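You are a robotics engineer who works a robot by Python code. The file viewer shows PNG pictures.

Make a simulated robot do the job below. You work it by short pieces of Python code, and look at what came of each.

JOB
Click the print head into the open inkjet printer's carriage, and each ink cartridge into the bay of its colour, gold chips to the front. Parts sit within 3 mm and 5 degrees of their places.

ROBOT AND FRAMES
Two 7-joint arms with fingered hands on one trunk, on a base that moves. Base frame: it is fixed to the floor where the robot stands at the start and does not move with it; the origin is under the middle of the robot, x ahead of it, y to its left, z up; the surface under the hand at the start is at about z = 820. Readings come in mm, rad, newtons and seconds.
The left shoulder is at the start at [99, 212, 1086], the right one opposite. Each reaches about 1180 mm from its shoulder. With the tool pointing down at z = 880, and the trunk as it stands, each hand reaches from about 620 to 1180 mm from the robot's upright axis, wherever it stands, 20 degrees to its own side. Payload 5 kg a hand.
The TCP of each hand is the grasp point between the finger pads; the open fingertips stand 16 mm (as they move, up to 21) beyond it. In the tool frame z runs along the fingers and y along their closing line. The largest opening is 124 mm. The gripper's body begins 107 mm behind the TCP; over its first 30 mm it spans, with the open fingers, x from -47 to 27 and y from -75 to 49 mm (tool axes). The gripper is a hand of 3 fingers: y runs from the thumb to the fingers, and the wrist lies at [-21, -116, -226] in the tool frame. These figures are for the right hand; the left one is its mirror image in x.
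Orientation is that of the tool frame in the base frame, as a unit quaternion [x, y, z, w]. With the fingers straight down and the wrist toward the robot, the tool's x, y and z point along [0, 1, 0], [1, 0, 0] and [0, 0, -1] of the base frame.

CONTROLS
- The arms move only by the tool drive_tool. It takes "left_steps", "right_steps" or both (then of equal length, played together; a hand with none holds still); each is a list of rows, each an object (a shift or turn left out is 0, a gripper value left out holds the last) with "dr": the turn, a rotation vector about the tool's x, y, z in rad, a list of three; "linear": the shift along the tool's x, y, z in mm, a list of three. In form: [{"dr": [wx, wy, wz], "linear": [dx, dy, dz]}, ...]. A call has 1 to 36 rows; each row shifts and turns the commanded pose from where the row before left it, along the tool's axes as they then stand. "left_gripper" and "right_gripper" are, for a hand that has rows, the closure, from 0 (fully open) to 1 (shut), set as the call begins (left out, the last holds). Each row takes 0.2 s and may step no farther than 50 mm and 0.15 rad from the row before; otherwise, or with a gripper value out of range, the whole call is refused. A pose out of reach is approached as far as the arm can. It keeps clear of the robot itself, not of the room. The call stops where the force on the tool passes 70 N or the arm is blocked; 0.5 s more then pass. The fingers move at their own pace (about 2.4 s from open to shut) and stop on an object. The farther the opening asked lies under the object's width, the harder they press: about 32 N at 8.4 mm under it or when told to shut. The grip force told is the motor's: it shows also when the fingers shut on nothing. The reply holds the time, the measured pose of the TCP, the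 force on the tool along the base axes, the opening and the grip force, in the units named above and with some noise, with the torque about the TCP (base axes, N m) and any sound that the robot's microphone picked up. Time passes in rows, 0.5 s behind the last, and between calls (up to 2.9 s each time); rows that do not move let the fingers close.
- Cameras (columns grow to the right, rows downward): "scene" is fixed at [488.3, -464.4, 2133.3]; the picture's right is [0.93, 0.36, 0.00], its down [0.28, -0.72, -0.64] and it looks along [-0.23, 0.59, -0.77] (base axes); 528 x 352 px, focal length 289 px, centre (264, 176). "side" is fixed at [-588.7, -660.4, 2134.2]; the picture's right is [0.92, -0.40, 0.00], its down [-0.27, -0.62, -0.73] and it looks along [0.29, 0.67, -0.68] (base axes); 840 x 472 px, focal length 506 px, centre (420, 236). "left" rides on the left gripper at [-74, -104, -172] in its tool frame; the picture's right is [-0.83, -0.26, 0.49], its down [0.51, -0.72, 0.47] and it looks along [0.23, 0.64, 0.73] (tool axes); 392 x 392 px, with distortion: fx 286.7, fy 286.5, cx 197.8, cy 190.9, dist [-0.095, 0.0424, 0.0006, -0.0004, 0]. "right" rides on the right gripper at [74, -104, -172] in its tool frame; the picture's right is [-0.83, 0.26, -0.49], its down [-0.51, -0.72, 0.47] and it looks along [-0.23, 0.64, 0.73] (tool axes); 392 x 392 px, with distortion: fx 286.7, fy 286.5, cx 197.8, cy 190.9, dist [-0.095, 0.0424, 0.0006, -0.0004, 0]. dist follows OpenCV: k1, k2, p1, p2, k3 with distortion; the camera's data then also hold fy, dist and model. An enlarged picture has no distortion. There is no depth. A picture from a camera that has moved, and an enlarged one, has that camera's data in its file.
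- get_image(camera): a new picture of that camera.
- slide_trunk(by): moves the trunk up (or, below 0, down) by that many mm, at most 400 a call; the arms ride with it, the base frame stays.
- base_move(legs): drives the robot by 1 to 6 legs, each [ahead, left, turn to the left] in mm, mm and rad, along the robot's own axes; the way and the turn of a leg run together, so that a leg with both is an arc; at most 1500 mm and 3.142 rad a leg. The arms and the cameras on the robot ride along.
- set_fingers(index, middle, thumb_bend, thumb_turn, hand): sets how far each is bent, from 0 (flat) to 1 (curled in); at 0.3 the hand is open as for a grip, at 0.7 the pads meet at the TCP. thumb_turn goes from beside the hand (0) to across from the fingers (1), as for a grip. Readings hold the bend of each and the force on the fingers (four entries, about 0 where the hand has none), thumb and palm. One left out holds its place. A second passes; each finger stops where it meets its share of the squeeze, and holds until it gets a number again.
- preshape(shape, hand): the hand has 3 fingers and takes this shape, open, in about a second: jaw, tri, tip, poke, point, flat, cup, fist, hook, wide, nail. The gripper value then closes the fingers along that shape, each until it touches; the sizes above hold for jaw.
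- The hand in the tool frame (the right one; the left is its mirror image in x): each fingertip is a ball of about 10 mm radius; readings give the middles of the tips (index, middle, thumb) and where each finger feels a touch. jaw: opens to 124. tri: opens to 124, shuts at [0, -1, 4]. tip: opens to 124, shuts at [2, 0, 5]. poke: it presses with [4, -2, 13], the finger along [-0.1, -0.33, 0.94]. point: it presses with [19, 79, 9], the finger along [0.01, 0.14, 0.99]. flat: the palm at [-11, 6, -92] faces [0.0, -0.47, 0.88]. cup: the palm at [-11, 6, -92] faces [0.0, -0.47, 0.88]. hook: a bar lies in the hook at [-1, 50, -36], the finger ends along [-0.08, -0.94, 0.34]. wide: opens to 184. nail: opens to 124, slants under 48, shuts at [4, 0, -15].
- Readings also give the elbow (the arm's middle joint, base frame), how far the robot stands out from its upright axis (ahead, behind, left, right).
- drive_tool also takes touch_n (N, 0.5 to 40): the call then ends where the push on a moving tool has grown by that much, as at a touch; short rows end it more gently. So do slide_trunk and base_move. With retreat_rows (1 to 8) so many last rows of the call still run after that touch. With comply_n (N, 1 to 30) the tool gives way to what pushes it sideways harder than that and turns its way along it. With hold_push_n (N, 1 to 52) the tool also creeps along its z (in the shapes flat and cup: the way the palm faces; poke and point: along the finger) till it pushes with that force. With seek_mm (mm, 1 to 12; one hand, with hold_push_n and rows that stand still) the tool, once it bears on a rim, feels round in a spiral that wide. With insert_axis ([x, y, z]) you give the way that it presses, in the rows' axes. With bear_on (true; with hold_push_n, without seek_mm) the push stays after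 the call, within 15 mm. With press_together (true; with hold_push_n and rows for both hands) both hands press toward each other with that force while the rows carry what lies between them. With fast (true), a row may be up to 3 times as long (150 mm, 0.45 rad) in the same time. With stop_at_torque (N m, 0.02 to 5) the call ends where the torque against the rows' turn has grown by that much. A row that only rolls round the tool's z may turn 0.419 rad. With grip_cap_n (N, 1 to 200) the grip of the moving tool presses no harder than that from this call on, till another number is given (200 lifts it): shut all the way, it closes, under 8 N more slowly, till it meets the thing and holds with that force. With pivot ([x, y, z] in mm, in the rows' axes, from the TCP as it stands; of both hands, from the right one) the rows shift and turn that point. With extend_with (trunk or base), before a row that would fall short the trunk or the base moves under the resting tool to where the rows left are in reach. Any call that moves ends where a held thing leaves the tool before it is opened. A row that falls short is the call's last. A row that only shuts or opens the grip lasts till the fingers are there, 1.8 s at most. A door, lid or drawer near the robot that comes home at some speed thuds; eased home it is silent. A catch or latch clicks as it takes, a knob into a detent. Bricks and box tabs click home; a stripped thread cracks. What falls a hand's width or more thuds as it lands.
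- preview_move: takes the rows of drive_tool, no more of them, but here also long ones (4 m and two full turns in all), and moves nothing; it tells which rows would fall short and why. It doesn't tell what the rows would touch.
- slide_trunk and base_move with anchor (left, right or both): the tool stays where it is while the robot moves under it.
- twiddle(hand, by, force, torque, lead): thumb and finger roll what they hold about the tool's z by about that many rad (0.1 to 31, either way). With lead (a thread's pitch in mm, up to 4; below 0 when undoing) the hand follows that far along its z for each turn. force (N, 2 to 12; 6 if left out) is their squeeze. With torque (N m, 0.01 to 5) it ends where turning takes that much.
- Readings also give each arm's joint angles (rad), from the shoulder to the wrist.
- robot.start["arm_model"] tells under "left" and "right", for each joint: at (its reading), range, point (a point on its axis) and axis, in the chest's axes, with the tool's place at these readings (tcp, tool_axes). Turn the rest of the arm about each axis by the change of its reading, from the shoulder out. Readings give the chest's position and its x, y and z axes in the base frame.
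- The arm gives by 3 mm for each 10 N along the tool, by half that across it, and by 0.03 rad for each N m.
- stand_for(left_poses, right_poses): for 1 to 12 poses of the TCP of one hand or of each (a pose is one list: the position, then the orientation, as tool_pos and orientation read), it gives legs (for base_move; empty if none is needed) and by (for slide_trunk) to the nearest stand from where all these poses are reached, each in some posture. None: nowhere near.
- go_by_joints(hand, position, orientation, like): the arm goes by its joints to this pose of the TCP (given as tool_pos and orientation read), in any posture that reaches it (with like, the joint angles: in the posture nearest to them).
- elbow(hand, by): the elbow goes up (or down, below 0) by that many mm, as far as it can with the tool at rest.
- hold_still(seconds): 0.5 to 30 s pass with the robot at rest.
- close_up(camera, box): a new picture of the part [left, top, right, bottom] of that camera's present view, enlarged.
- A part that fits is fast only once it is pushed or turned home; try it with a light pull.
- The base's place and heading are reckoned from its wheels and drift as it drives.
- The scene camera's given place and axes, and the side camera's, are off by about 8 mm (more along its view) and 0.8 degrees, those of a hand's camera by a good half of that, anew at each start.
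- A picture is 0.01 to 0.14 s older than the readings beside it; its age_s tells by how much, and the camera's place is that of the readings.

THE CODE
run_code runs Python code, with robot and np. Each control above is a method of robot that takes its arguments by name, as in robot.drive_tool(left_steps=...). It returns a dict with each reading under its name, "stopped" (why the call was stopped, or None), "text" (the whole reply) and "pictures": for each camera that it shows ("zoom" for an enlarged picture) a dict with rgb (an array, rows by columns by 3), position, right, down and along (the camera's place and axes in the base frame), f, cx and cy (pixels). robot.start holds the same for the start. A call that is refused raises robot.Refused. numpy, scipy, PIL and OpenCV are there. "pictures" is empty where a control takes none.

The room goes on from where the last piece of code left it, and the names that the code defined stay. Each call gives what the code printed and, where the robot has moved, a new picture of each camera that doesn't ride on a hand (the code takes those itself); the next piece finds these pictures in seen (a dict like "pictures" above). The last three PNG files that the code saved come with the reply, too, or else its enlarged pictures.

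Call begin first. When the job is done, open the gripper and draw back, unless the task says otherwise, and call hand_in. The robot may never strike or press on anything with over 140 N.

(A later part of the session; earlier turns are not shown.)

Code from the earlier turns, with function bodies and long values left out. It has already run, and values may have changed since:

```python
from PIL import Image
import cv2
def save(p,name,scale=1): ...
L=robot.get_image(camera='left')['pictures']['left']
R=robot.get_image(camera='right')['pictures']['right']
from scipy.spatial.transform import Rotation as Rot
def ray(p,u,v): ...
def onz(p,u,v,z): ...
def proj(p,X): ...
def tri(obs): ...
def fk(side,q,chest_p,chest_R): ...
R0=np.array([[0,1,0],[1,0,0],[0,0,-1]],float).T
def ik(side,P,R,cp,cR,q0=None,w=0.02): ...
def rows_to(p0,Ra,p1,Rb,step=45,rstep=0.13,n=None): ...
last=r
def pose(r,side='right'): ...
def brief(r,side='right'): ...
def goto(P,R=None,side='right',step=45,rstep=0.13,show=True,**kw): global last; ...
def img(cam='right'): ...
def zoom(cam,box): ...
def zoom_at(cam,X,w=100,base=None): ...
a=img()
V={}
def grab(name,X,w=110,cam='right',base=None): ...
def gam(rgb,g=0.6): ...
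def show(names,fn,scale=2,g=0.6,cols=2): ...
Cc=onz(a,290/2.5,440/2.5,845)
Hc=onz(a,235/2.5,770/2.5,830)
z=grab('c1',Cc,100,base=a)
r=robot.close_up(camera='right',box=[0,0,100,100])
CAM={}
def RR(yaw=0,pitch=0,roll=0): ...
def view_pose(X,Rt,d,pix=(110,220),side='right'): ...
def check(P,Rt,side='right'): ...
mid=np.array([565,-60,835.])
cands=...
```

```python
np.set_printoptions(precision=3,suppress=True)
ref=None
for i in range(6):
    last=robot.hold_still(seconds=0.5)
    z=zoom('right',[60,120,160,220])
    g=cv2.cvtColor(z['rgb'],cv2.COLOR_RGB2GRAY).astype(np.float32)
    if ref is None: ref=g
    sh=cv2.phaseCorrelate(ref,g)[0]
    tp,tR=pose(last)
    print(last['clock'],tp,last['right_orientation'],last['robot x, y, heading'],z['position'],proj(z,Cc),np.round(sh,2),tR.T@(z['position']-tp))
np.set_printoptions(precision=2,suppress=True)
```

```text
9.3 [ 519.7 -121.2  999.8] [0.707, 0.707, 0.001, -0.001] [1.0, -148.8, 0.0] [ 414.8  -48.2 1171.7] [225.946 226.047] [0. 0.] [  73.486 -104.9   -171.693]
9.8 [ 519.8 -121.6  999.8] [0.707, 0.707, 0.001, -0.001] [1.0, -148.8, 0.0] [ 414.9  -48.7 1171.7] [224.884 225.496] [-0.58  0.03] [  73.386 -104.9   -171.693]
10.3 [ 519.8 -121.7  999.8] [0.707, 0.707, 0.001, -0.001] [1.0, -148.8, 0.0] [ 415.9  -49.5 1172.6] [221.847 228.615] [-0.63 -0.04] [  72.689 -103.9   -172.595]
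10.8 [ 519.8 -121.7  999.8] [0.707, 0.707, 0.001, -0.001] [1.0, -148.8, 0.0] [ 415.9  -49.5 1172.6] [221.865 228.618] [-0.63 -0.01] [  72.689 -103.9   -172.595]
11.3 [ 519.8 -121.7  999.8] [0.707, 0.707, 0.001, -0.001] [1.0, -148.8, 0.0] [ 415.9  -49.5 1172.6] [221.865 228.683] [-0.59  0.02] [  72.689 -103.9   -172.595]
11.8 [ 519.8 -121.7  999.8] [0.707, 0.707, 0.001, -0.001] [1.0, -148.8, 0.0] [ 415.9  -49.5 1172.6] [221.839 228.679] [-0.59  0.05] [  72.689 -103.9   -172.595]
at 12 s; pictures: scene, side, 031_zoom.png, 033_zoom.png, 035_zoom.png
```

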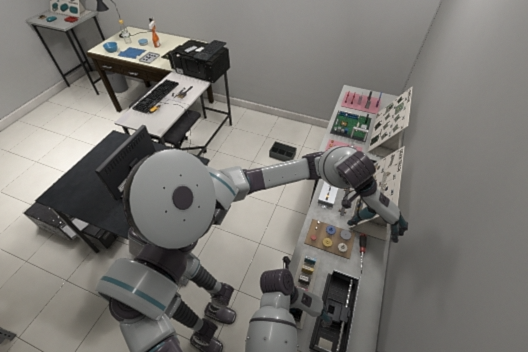

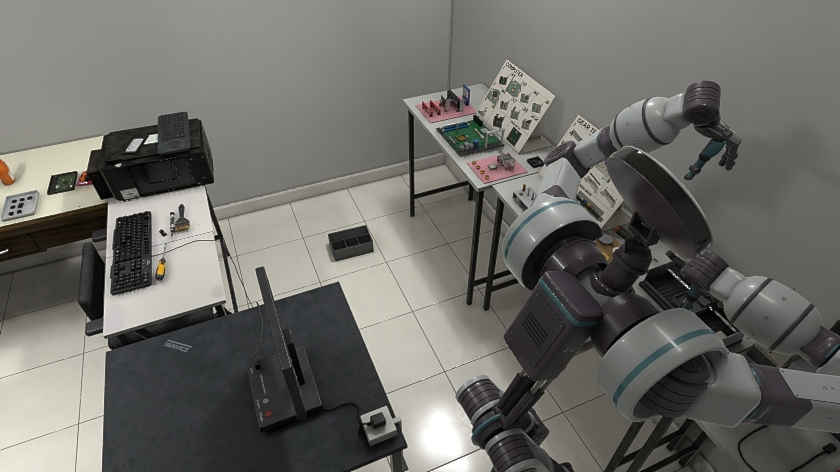

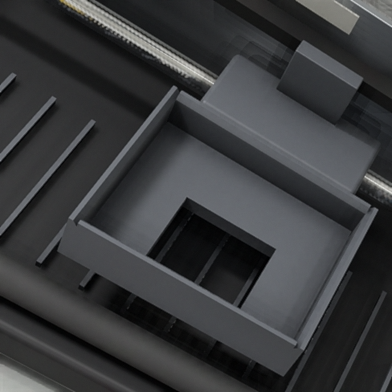

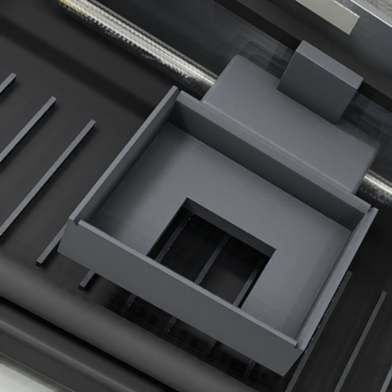

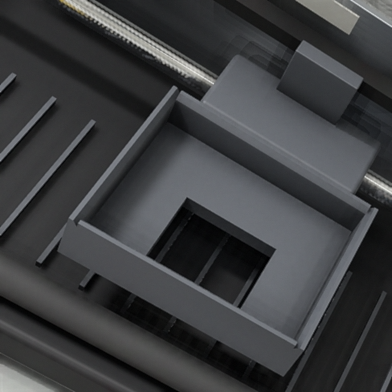

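```python
def settle(t=0.5):
    global last
    last=robot.hold_still(seconds=t); return last
grab('c1',Cc,100); grab('h1',Hc,110)
for k,c in zip([2,3,4,5],[cands[1],cands[3],cands[2],cands[5]]):
    goto(view_pose(*c),c[1]); settle()
    b=img(); V['f%d'%k]=b
    grab('c%d'%k,Cc,115,base=b); grab('h%d'%k,Hc,125,base=b)
show(['c2','h2'],'a.png'); show(['c3','h3'],'b.png'); show(['c4','h4','c5','h5'],'c.png')
```

```text
t 13.3 stop None pos [ 578.4 -126.9  965.1] rot(deg vs R0) [-0.16  0.16 34.87] F [0.6, -0.5, 0.6] T [0.01, -0.01, -0.03] gap 123.7 grip 0.0
   >> right joints allow a turn about the tool's z of: [5.411, -0.524]
t 15.3 stop None pos [ 593.6 -121.9  963.9] rot(deg vs R0) [ 0.16 25.16  0.  ] F [0.4, 0.5, -0.6] T [-0.01, -0.02, 0.04] gap 123.7 grip 0.1
   >> right joints allow a turn about the tool's z of: [5.236, -1.047]
t 17.5 stop None pos [505.5 -95.7 965.4] rot(deg vs R0) [  0.58  -0.08 -35.08] F [-1.1, 0.0, -0.7] T [-0.01, -0.03, 0.0] gap 123.7 grip 0.0
   >> right joints allow a turn about the tool's z of: [4.014, -1.92]
t 19.7 stop None pos [ 504.6 -123.   954.2] rot(deg vs R0) [ -0.41 -15.03  -0.16] F [-0.3, 0.8, 0.7] T [-0.05, -0.01, 0.0] gap 123.7 grip 0.1
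   >> right joints allow a turn about the tool's z of: [4.712, -1.745]
at 20 s; pictures: scene, side, a.png, b.png, c.png
```

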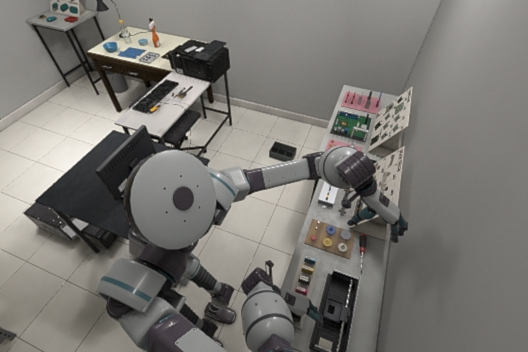

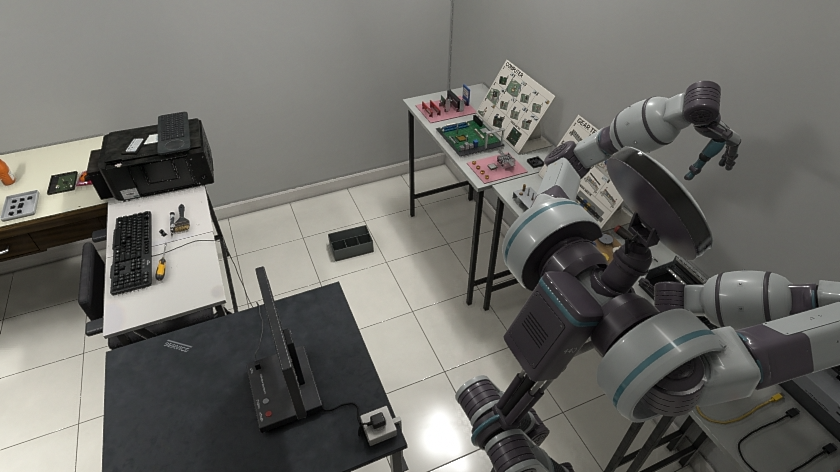

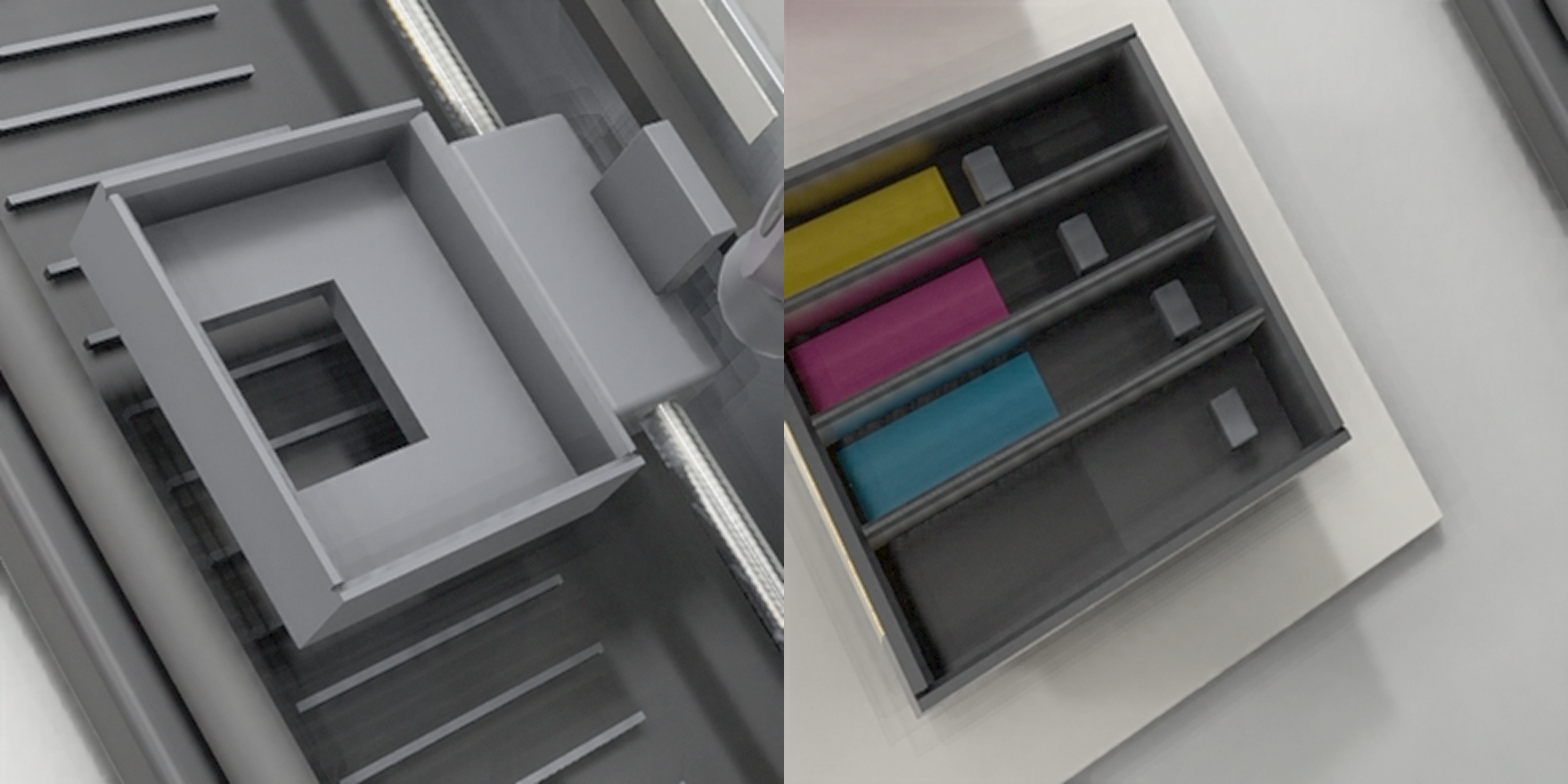

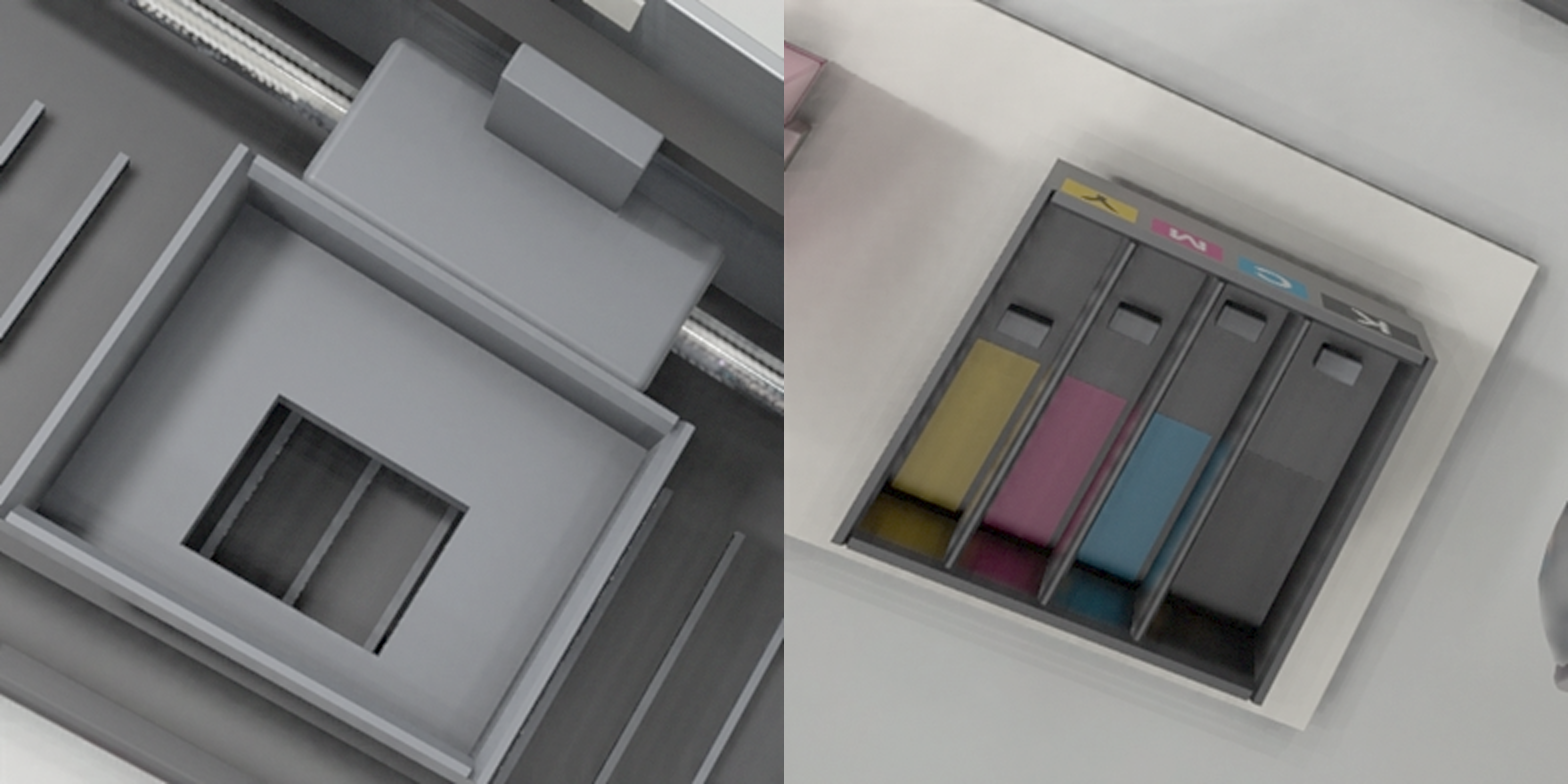

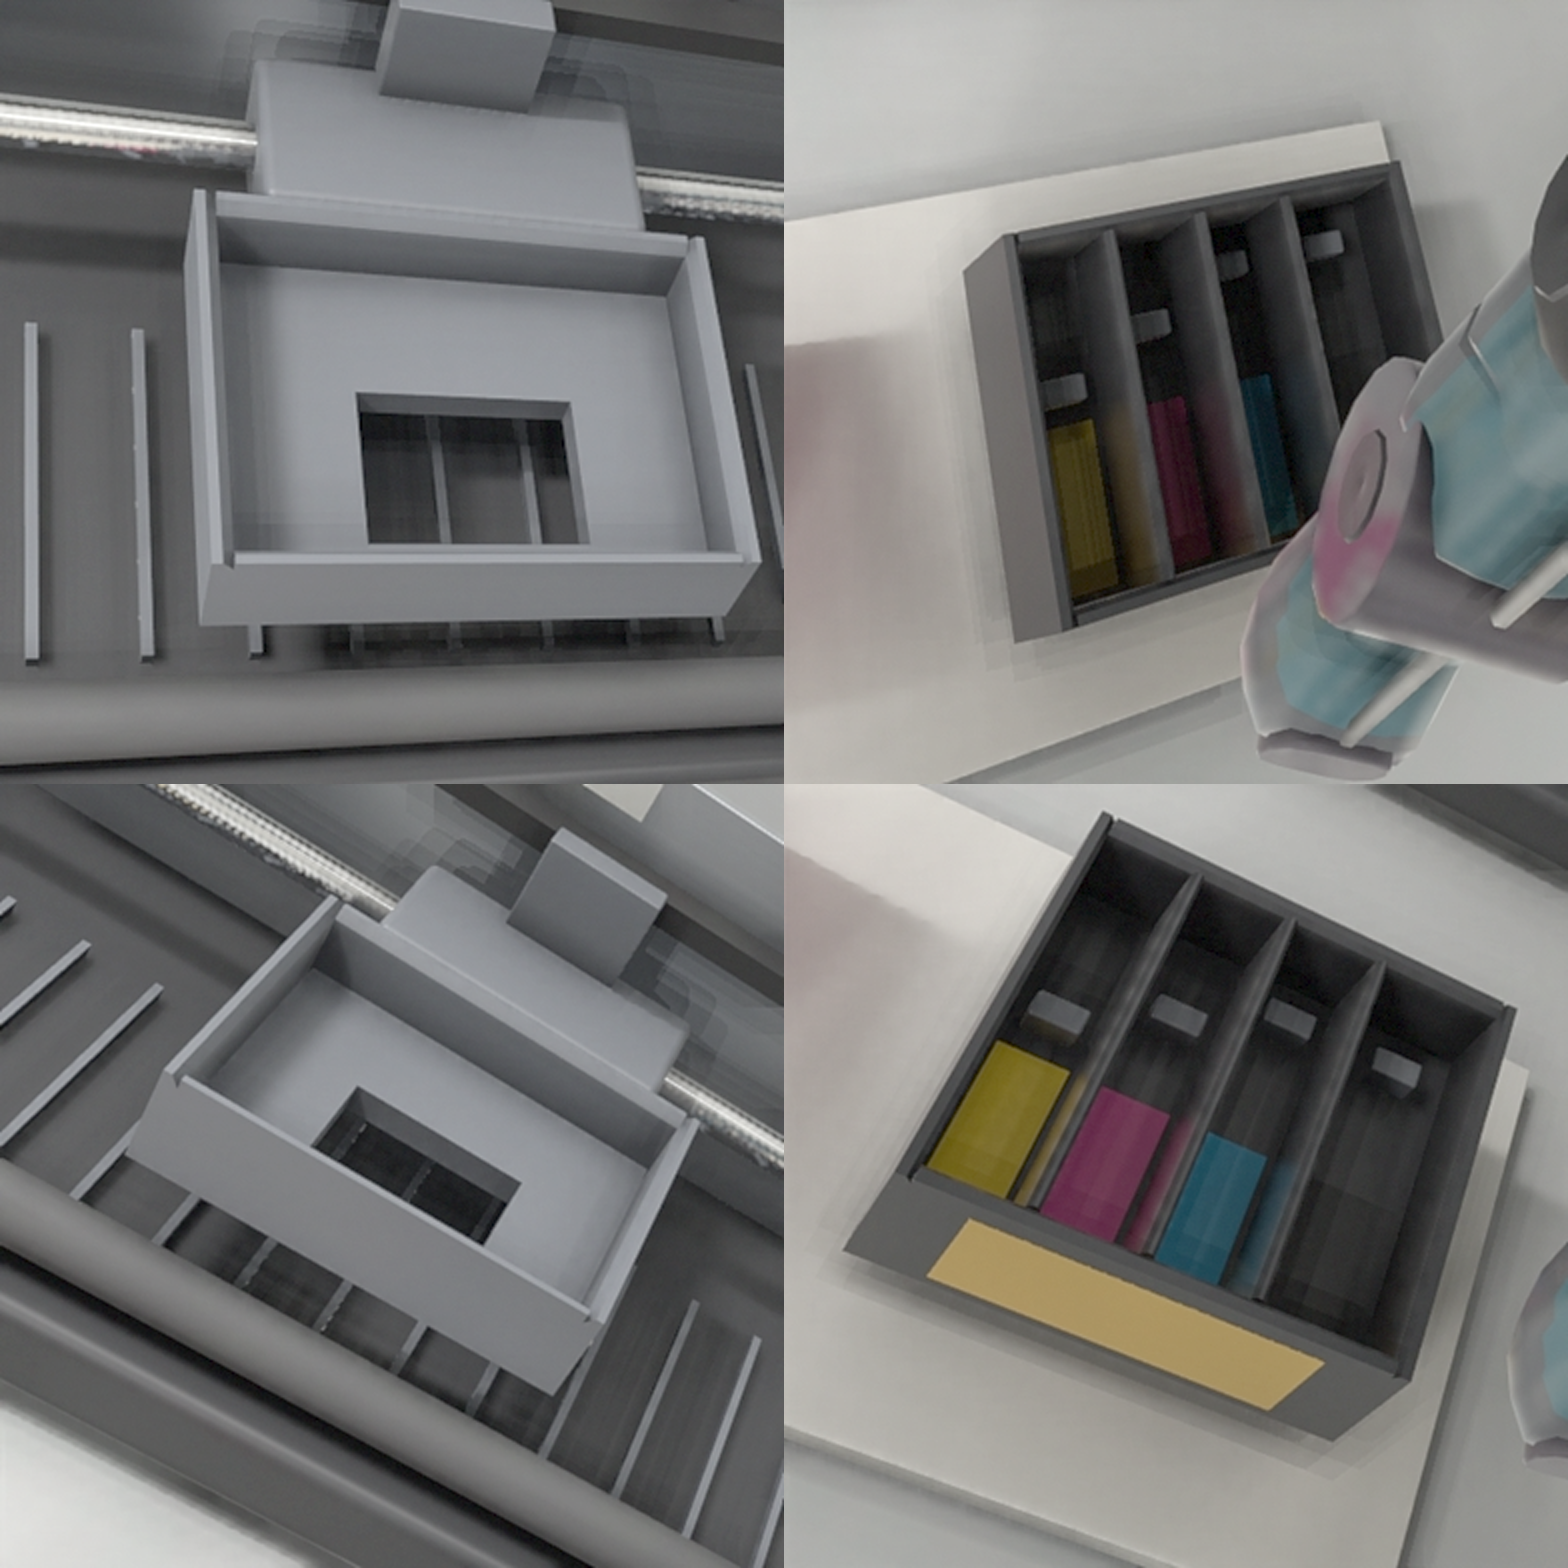

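```python
cp=np.array(last['chest position']); cR=np.array(last['chest axes']).T
for P in ([491,-88,840],[491,-88,960],[491,0,840],[491,150,840],[491,150,950],[560,-50,980]):
    q=np.array(last['right_joint angles']); print(P)
    for yaw in range(0,-181,-15):
        a_=ik('right',np.array(P,float),RR(yaw),cp,cR,q); q=a_[0]
        if yaw%45==0: print('  ',yaw,q,'err %.1f m %.2f'%(a_[1],a_[2]),np.round(a_[3]))
```

```text
[491, -88, 840]
   0 [ 1.94  0.33 -2.1   2.27 -2.54  1.52 -0.99] err 0.0 m 0.24 [ 523. -488. 1241.]
   -45 [ 2.09  0.06 -2.17  2.1  -1.97  1.63 -0.24] err 0.0 m 0.38 [ 541. -361. 1309.]
   -90 [ 2.06  0.03 -2.12  1.88 -1.5   1.65  0.24] err 0.0 m 0.35 [ 541. -343. 1297.]
   -135 [ 1.96  0.13 -2.01  1.72 -1.2   1.6   0.74] err 0.0 m 0.40 [ 540. -392. 1253.]
   -180 [ 1.8   0.33 -1.81  1.72 -1.15  1.44  1.31] err 0.0 m 0.57 [ 517. -483. 1187.]
[491, -88, 960]
   0 [ 2.16  0.35 -1.98  2.37 -2.28  1.53 -1.01] err 0.0 m 0.14 [ 517. -497. 1347.]
   -45 [ 2.31  0.09 -2.07  2.19 -1.75  1.62 -0.29] err 0.0 m 0.32 [ 520. -375. 1420.]
   -90 [ 2.28  0.05 -2.05  1.96 -1.3   1.67  0.2 ] err 0.0 m 0.34 [ 525. -353. 1406.]
   -135 [ 2.17  0.15 -1.97  1.81 -1.01  1.64  0.74] err 0.0 m 0.37 [ 534. -400. 1353.]
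   -180 [ 1.99  0.35 -1.78  1.81 -0.97  1.48  1.36] err 0.0 m 0.53 [ 524. -493. 1275.]
[491, 0, 840]
   0 [ 1.97  0.11 -2.08  2.13 -2.42  1.51 -0.92] err 0.0 m 0.38 [ 541. -385. 1256.]
   -45 [ 2.05 -0.09 -2.11  1.93 -1.9   1.66 -0.27] err 0.0 m 0.31 [ 536. -286. 1292.]
   -90 [ 2.01 -0.13 -2.06  1.7  -1.45  1.7   0.23] err 0.0 m 0.27 [ 533. -269. 1276.]
   -135 [ 1.92 -0.04 -1.97  1.55 -1.17  1.64  0.75] err 0.0 m 0.36 [ 537. -311. 1236.]
   -180 [ 1.78  0.15 -1.79  1.58 -1.13  1.44  1.35] err 0.0 m 0.56 [ 529. -400. 1177.]
[491, 150, 840]
   0 [ 1.9  -0.16 -1.98  1.83 -2.33  1.54 -0.99] err 0.0 m 0.25 [ 527. -255. 1227.]
   -45 [ 1.93 -0.33 -1.99  1.58 -1.89  1.76 -0.4 ] err 0.0 m 0.07 [ 503. -176. 1240.]
   -90 [ 1.88 -0.39 -1.96  1.29 -1.48  1.84  0.13] err 0.0 m 0.01 [ 488. -148. 1223.]
   -135 [ 1.81 -0.33 -1.88  1.14 -1.2   1.77  0.7 ] err 0.0 m 0.07 [ 495. -172. 1194.]
   -180 [ 1.73 -0.16 -1.73  1.24 -1.13  1.5   1.35] err 0.0 m 0.24 [ 513. -252. 1156.]
[491, 150, 950]
   0 [ 2.12 -0.15 -1.89  1.91 -2.12  1.53 -0.99] err 0.0 m 0.25 [ 527. -257. 1333.]
   -45 [ 2.17 -0.33 -1.92  1.66 -1.67  1.74 -0.4 ] err 0.0 m 0.07 [ 499. -176. 1351.]
   -90 [ 2.12 -0.39 -1.92  1.38 -1.27  1.84  0.13] err 0.0 m 0.01 [ 490. -150. 1327.]
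   -135 [ 2.02 -0.32 -1.86  1.24 -1.    1.79  0.73] err 0.0 m 0.08 [ 505. -179. 1287.]
   -180 [ 1.91 -0.14 -1.71  1.33 -0.96  1.51  1.41] err 0.0 m 0.26 [ 529. -260. 1241.]
[560, -50, 980]
   0 [ 2.15  0.33 -1.91  2.19 -2.22  1.47 -1.16] err 0.0 m 0.32 [ 521. -484. 1348.]
   -45 [ 2.31  0.08 -2.03  2.01 -1.74  1.62 -0.47] err 0.0 m 0.38 [ 521. -367. 1419.]
   -90 [ 2.29 -0.01 -2.04  1.75 -1.28  1.71  0.04] err 0.0 m 0.29 [ 522. -327. 1411.]
   -135 [ 2.19  0.06 -1.98  1.57 -0.97  1.72  0.6 ] err 0.0 m 0.29 [ 534. -356. 1365.]
   -180 [ 2.03  0.23 -1.79  1.57 -0.89  1.55  1.25] err 0.0 m 0.46 [ 535. -439. 1296.]
at 20 s; pictures: none, as the robot has not moved
```

```python
goto([600,400,1320],R0,side='left')
Kc=np.array([491,72,825.])
goto(view_pose(Kc,RR(0,-10),330,(100,230)),RR(0,-10)); settle()
b=img(); V['f6']=b
grab('k6a',[491,125,825],125,base=b); grab('k6b',[491,22,825],125,base=b)
goto([520,-20,990],RR(-90))
goto(view_pose([520,-60,835],RR(-90),340,(100,240)),RR(-90)); settle()
b=img(); V['f7']=b
grab('c7',Cc,115,base=b); grab('h7',Hc,115,base=b)
for c in [([491,70,825],RR(-180,0),330,(100,230)),([491,70,825],RR(-180,15),330,(100,230)),([491,-50,825],RR(-180,10),330,(100,230))]: check(view_pose(*c),c[1])
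show(['k6a','k6b'],'a.png'); show(['c7','h7'],'b.png'); show(['f6','f7'],'c.png')
```

```text
t 22.1 stop None pos [ 601.4  398.7 1318.7] rot(deg vs R0) [-0.08  0.08  0.  ] F [-0.9, 0.4, -0.4] T [0.01, 0.0, 0.01] gap 123.9 grip 0.1
   >> left joints allow a turn about the tool's z of: [1.571, -0.873]
t 23.5 stop None pos [432.3   4.  942.6] rot(deg vs R0) [ 0.16 -9.9   0.08] F [1.0, -0.6, 0.1] T [0.01, 0.0, -0.03] gap 123.7 grip 0.1
   >> right joints allow a turn about the tool's z of: [5.061, -2.967]
t 27.2 stop None pos [518.8 -21.1 989.5] rot(deg vs R0) [  0.27  -0.09 -90.  ] F [0.2, -0.3, -0.3] T [0.02, 0.01, 0.01] gap 123.7 grip 0.0
   >> right joints allow a turn about the tool's z of: [3.316, -3.142]
t 28.1 stop None pos [458.5 -26.8 975.5] rot(deg vs R0) [  0.     0.   -89.77] F [0.8, -0.4, 0.0] T [0.0, -0.01, 0.01] gap 123.7 grip 0.0
   >> right joints allow a turn about the tool's z of: [3.142, -4.014]
P [528. 138. 951.] q [ 1.92 -0.13 -1.73  1.25 -0.95  1.55  1.33] err 0.0 margin 0.27 elbow [ 530. -263. 1248.] tips [[457.0, 129.0, 947.0], [456.0, 154.0, 946.0], [600.0, 138.0, 949.0]]
P [494. 138. 956.] q [ 1.95 -0.1  -1.71  1.52 -1.2   1.42  1.57] err 0.0 margin 0.30 elbow [ 534. -279. 1266.] tips [[427.0, 129.0, 934.0], [426.0, 154.0, 933.0], [564.0, 138.0, 973.0]]
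P [505.  18. 956.] q [ 1.98  0.15 -1.75  1.7  -1.12  1.42  1.48] err 0.0 margin 0.55 elbow [ 540. -395. 1276.] tips [[436.0, 9.0, 940.0], [436.0, 34.0, 939.0], [577.0, 18.0, 966.0]]
at 29 s; pictures: scene, side, a.png, b.png, c.png
```

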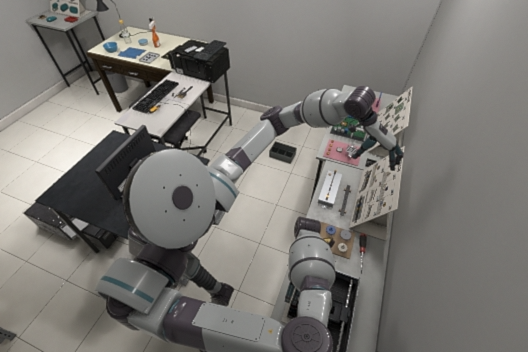

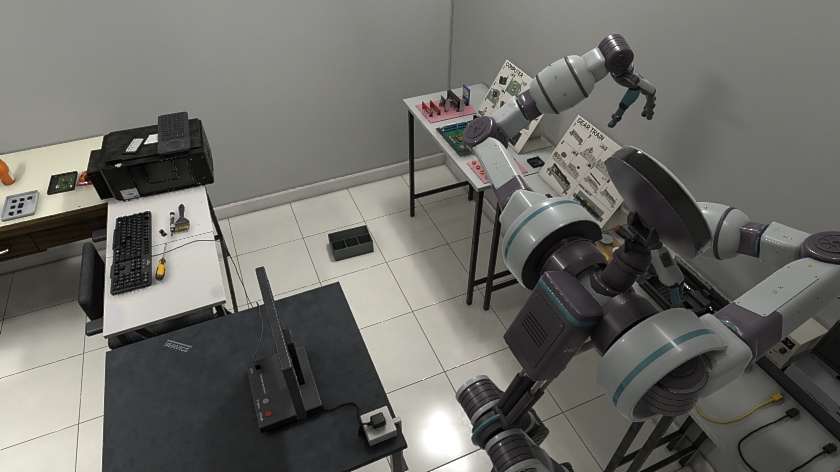

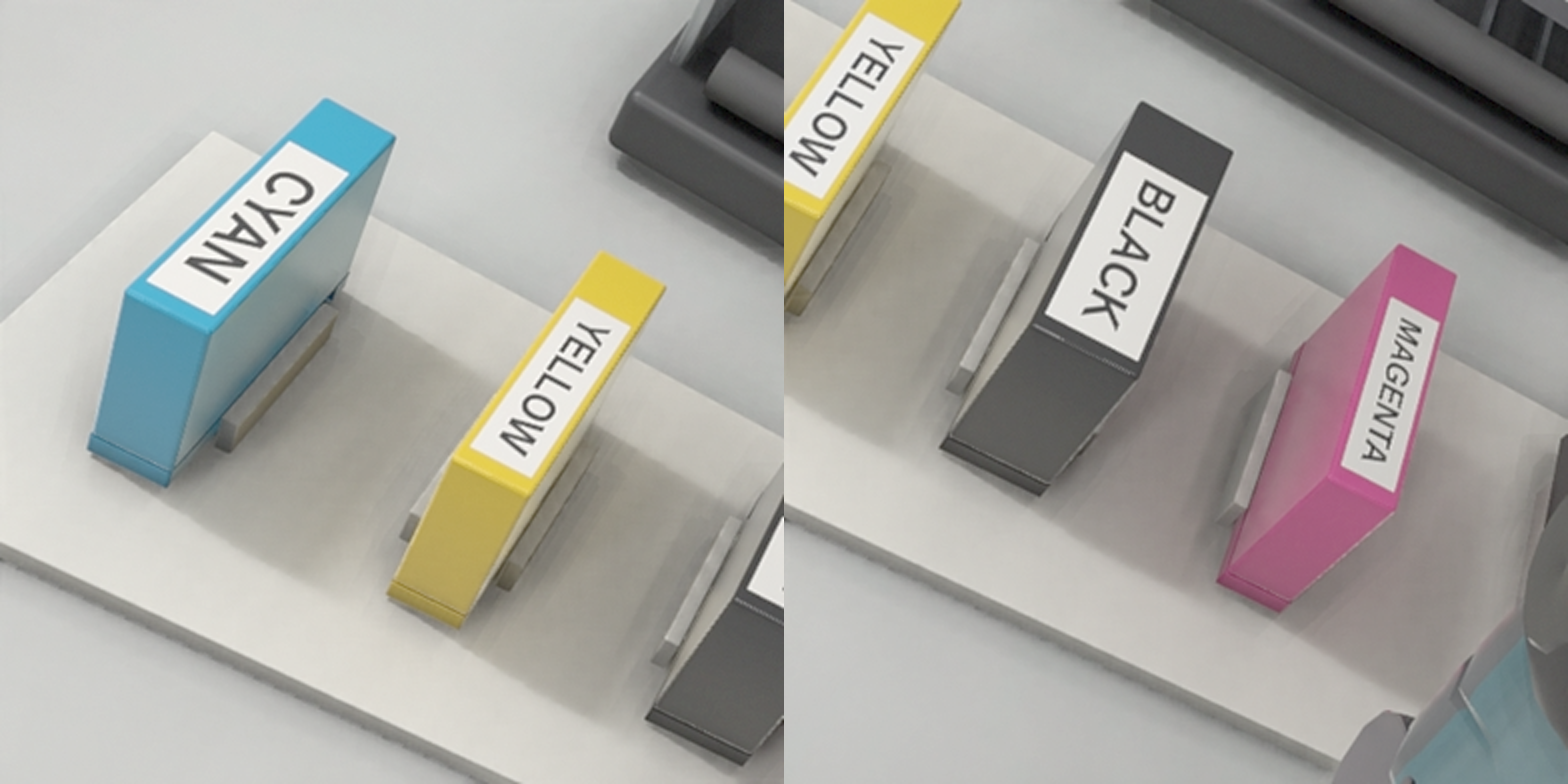

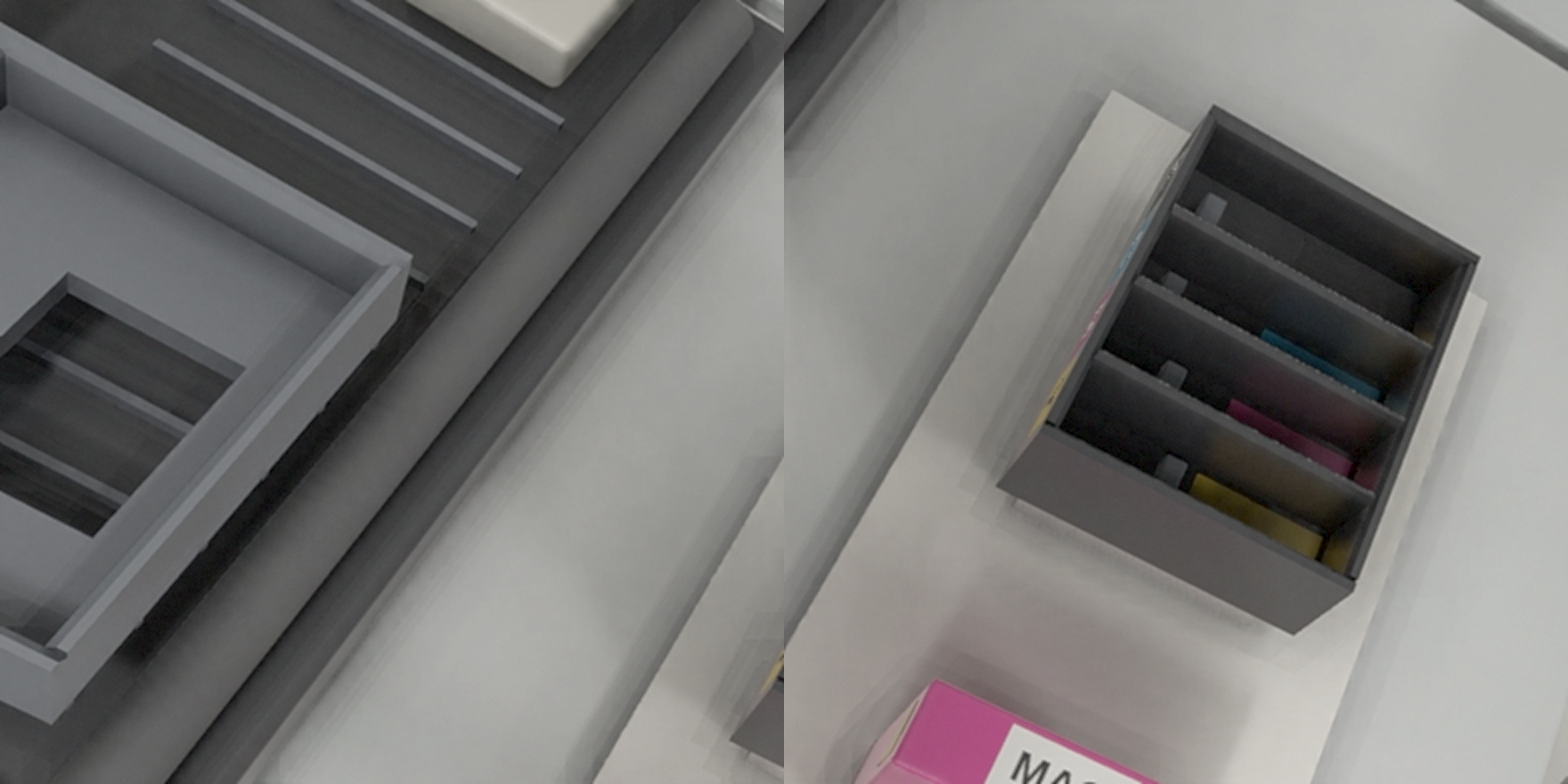

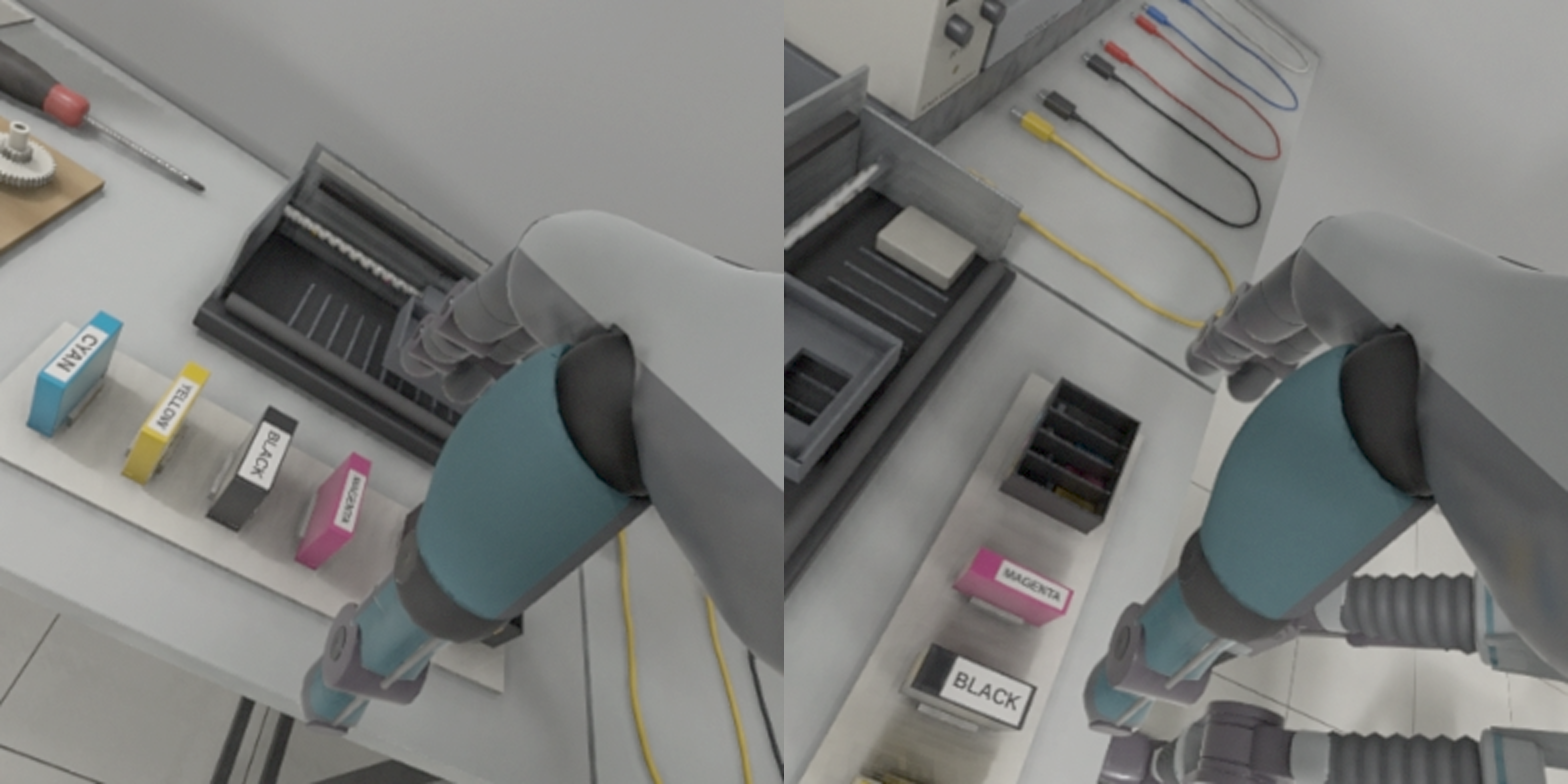

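```python
c=([491,-50,825],RR(-179,0),330,(100,230))
goto([500,0,980],RR(-135)); goto(view_pose(*c),c[1]); settle()
b=img(); V['f8']=b
grab('h8',Hc,115,base=b); grab('k8b',[491,22,825],125,base=b)
c=([491,70,825],RR(-179,-5),330,(100,230))
goto(view_pose(*c),c[1]); settle()
b=img(); V['f9']=b
grab('k9a',[491,125,825],125,base=b); grab('k9b',[491,22,825],125,base=b)
show(['h8','k8b'],'a.png'); show(['k9a','k9b'],'b.png'); show(['c1','h1'],'c.png')
print(last['right_joint angles'])
```

```text
t 30.3 stop None pos [501.3  -0.4 979.6] rot(deg vs R0) [  -0.     -0.21 -134.92] F [-1.0, 0.1, 0.0] T [-0.01, 0.05, -0.01] gap 123.7 grip 0.0
   >> right joints allow a turn about the tool's z of: [2.618, -4.014]
t 32.0 stop None pos [525.8  18.5 952.6] rot(deg vs R0) [  -0.51    0.25 -179.35] F [-0.4, -0.2, 0.1] T [-0.03, 0.01, -0.02] gap 123.7 grip 0.1
   >> right joints allow a turn about the tool's z of: [1.745, -5.411]
t 33.5 stop None pos [537.6 140.1 946.4] rot(deg vs R0) [  -7.83   -0.25 -178.45] F [0.7, -0.2, 0.0] T [0.0, -0.01, 0.03] gap 123.7 grip 0.1
   >> right joints allow a turn about the tool's z of: [1.571, -4.363]
[1.857, -0.159, -1.676, 1.143, -0.948, 1.658, 1.274]
at 34 s; pictures: scene, side, a.png, b.png, c.png
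```

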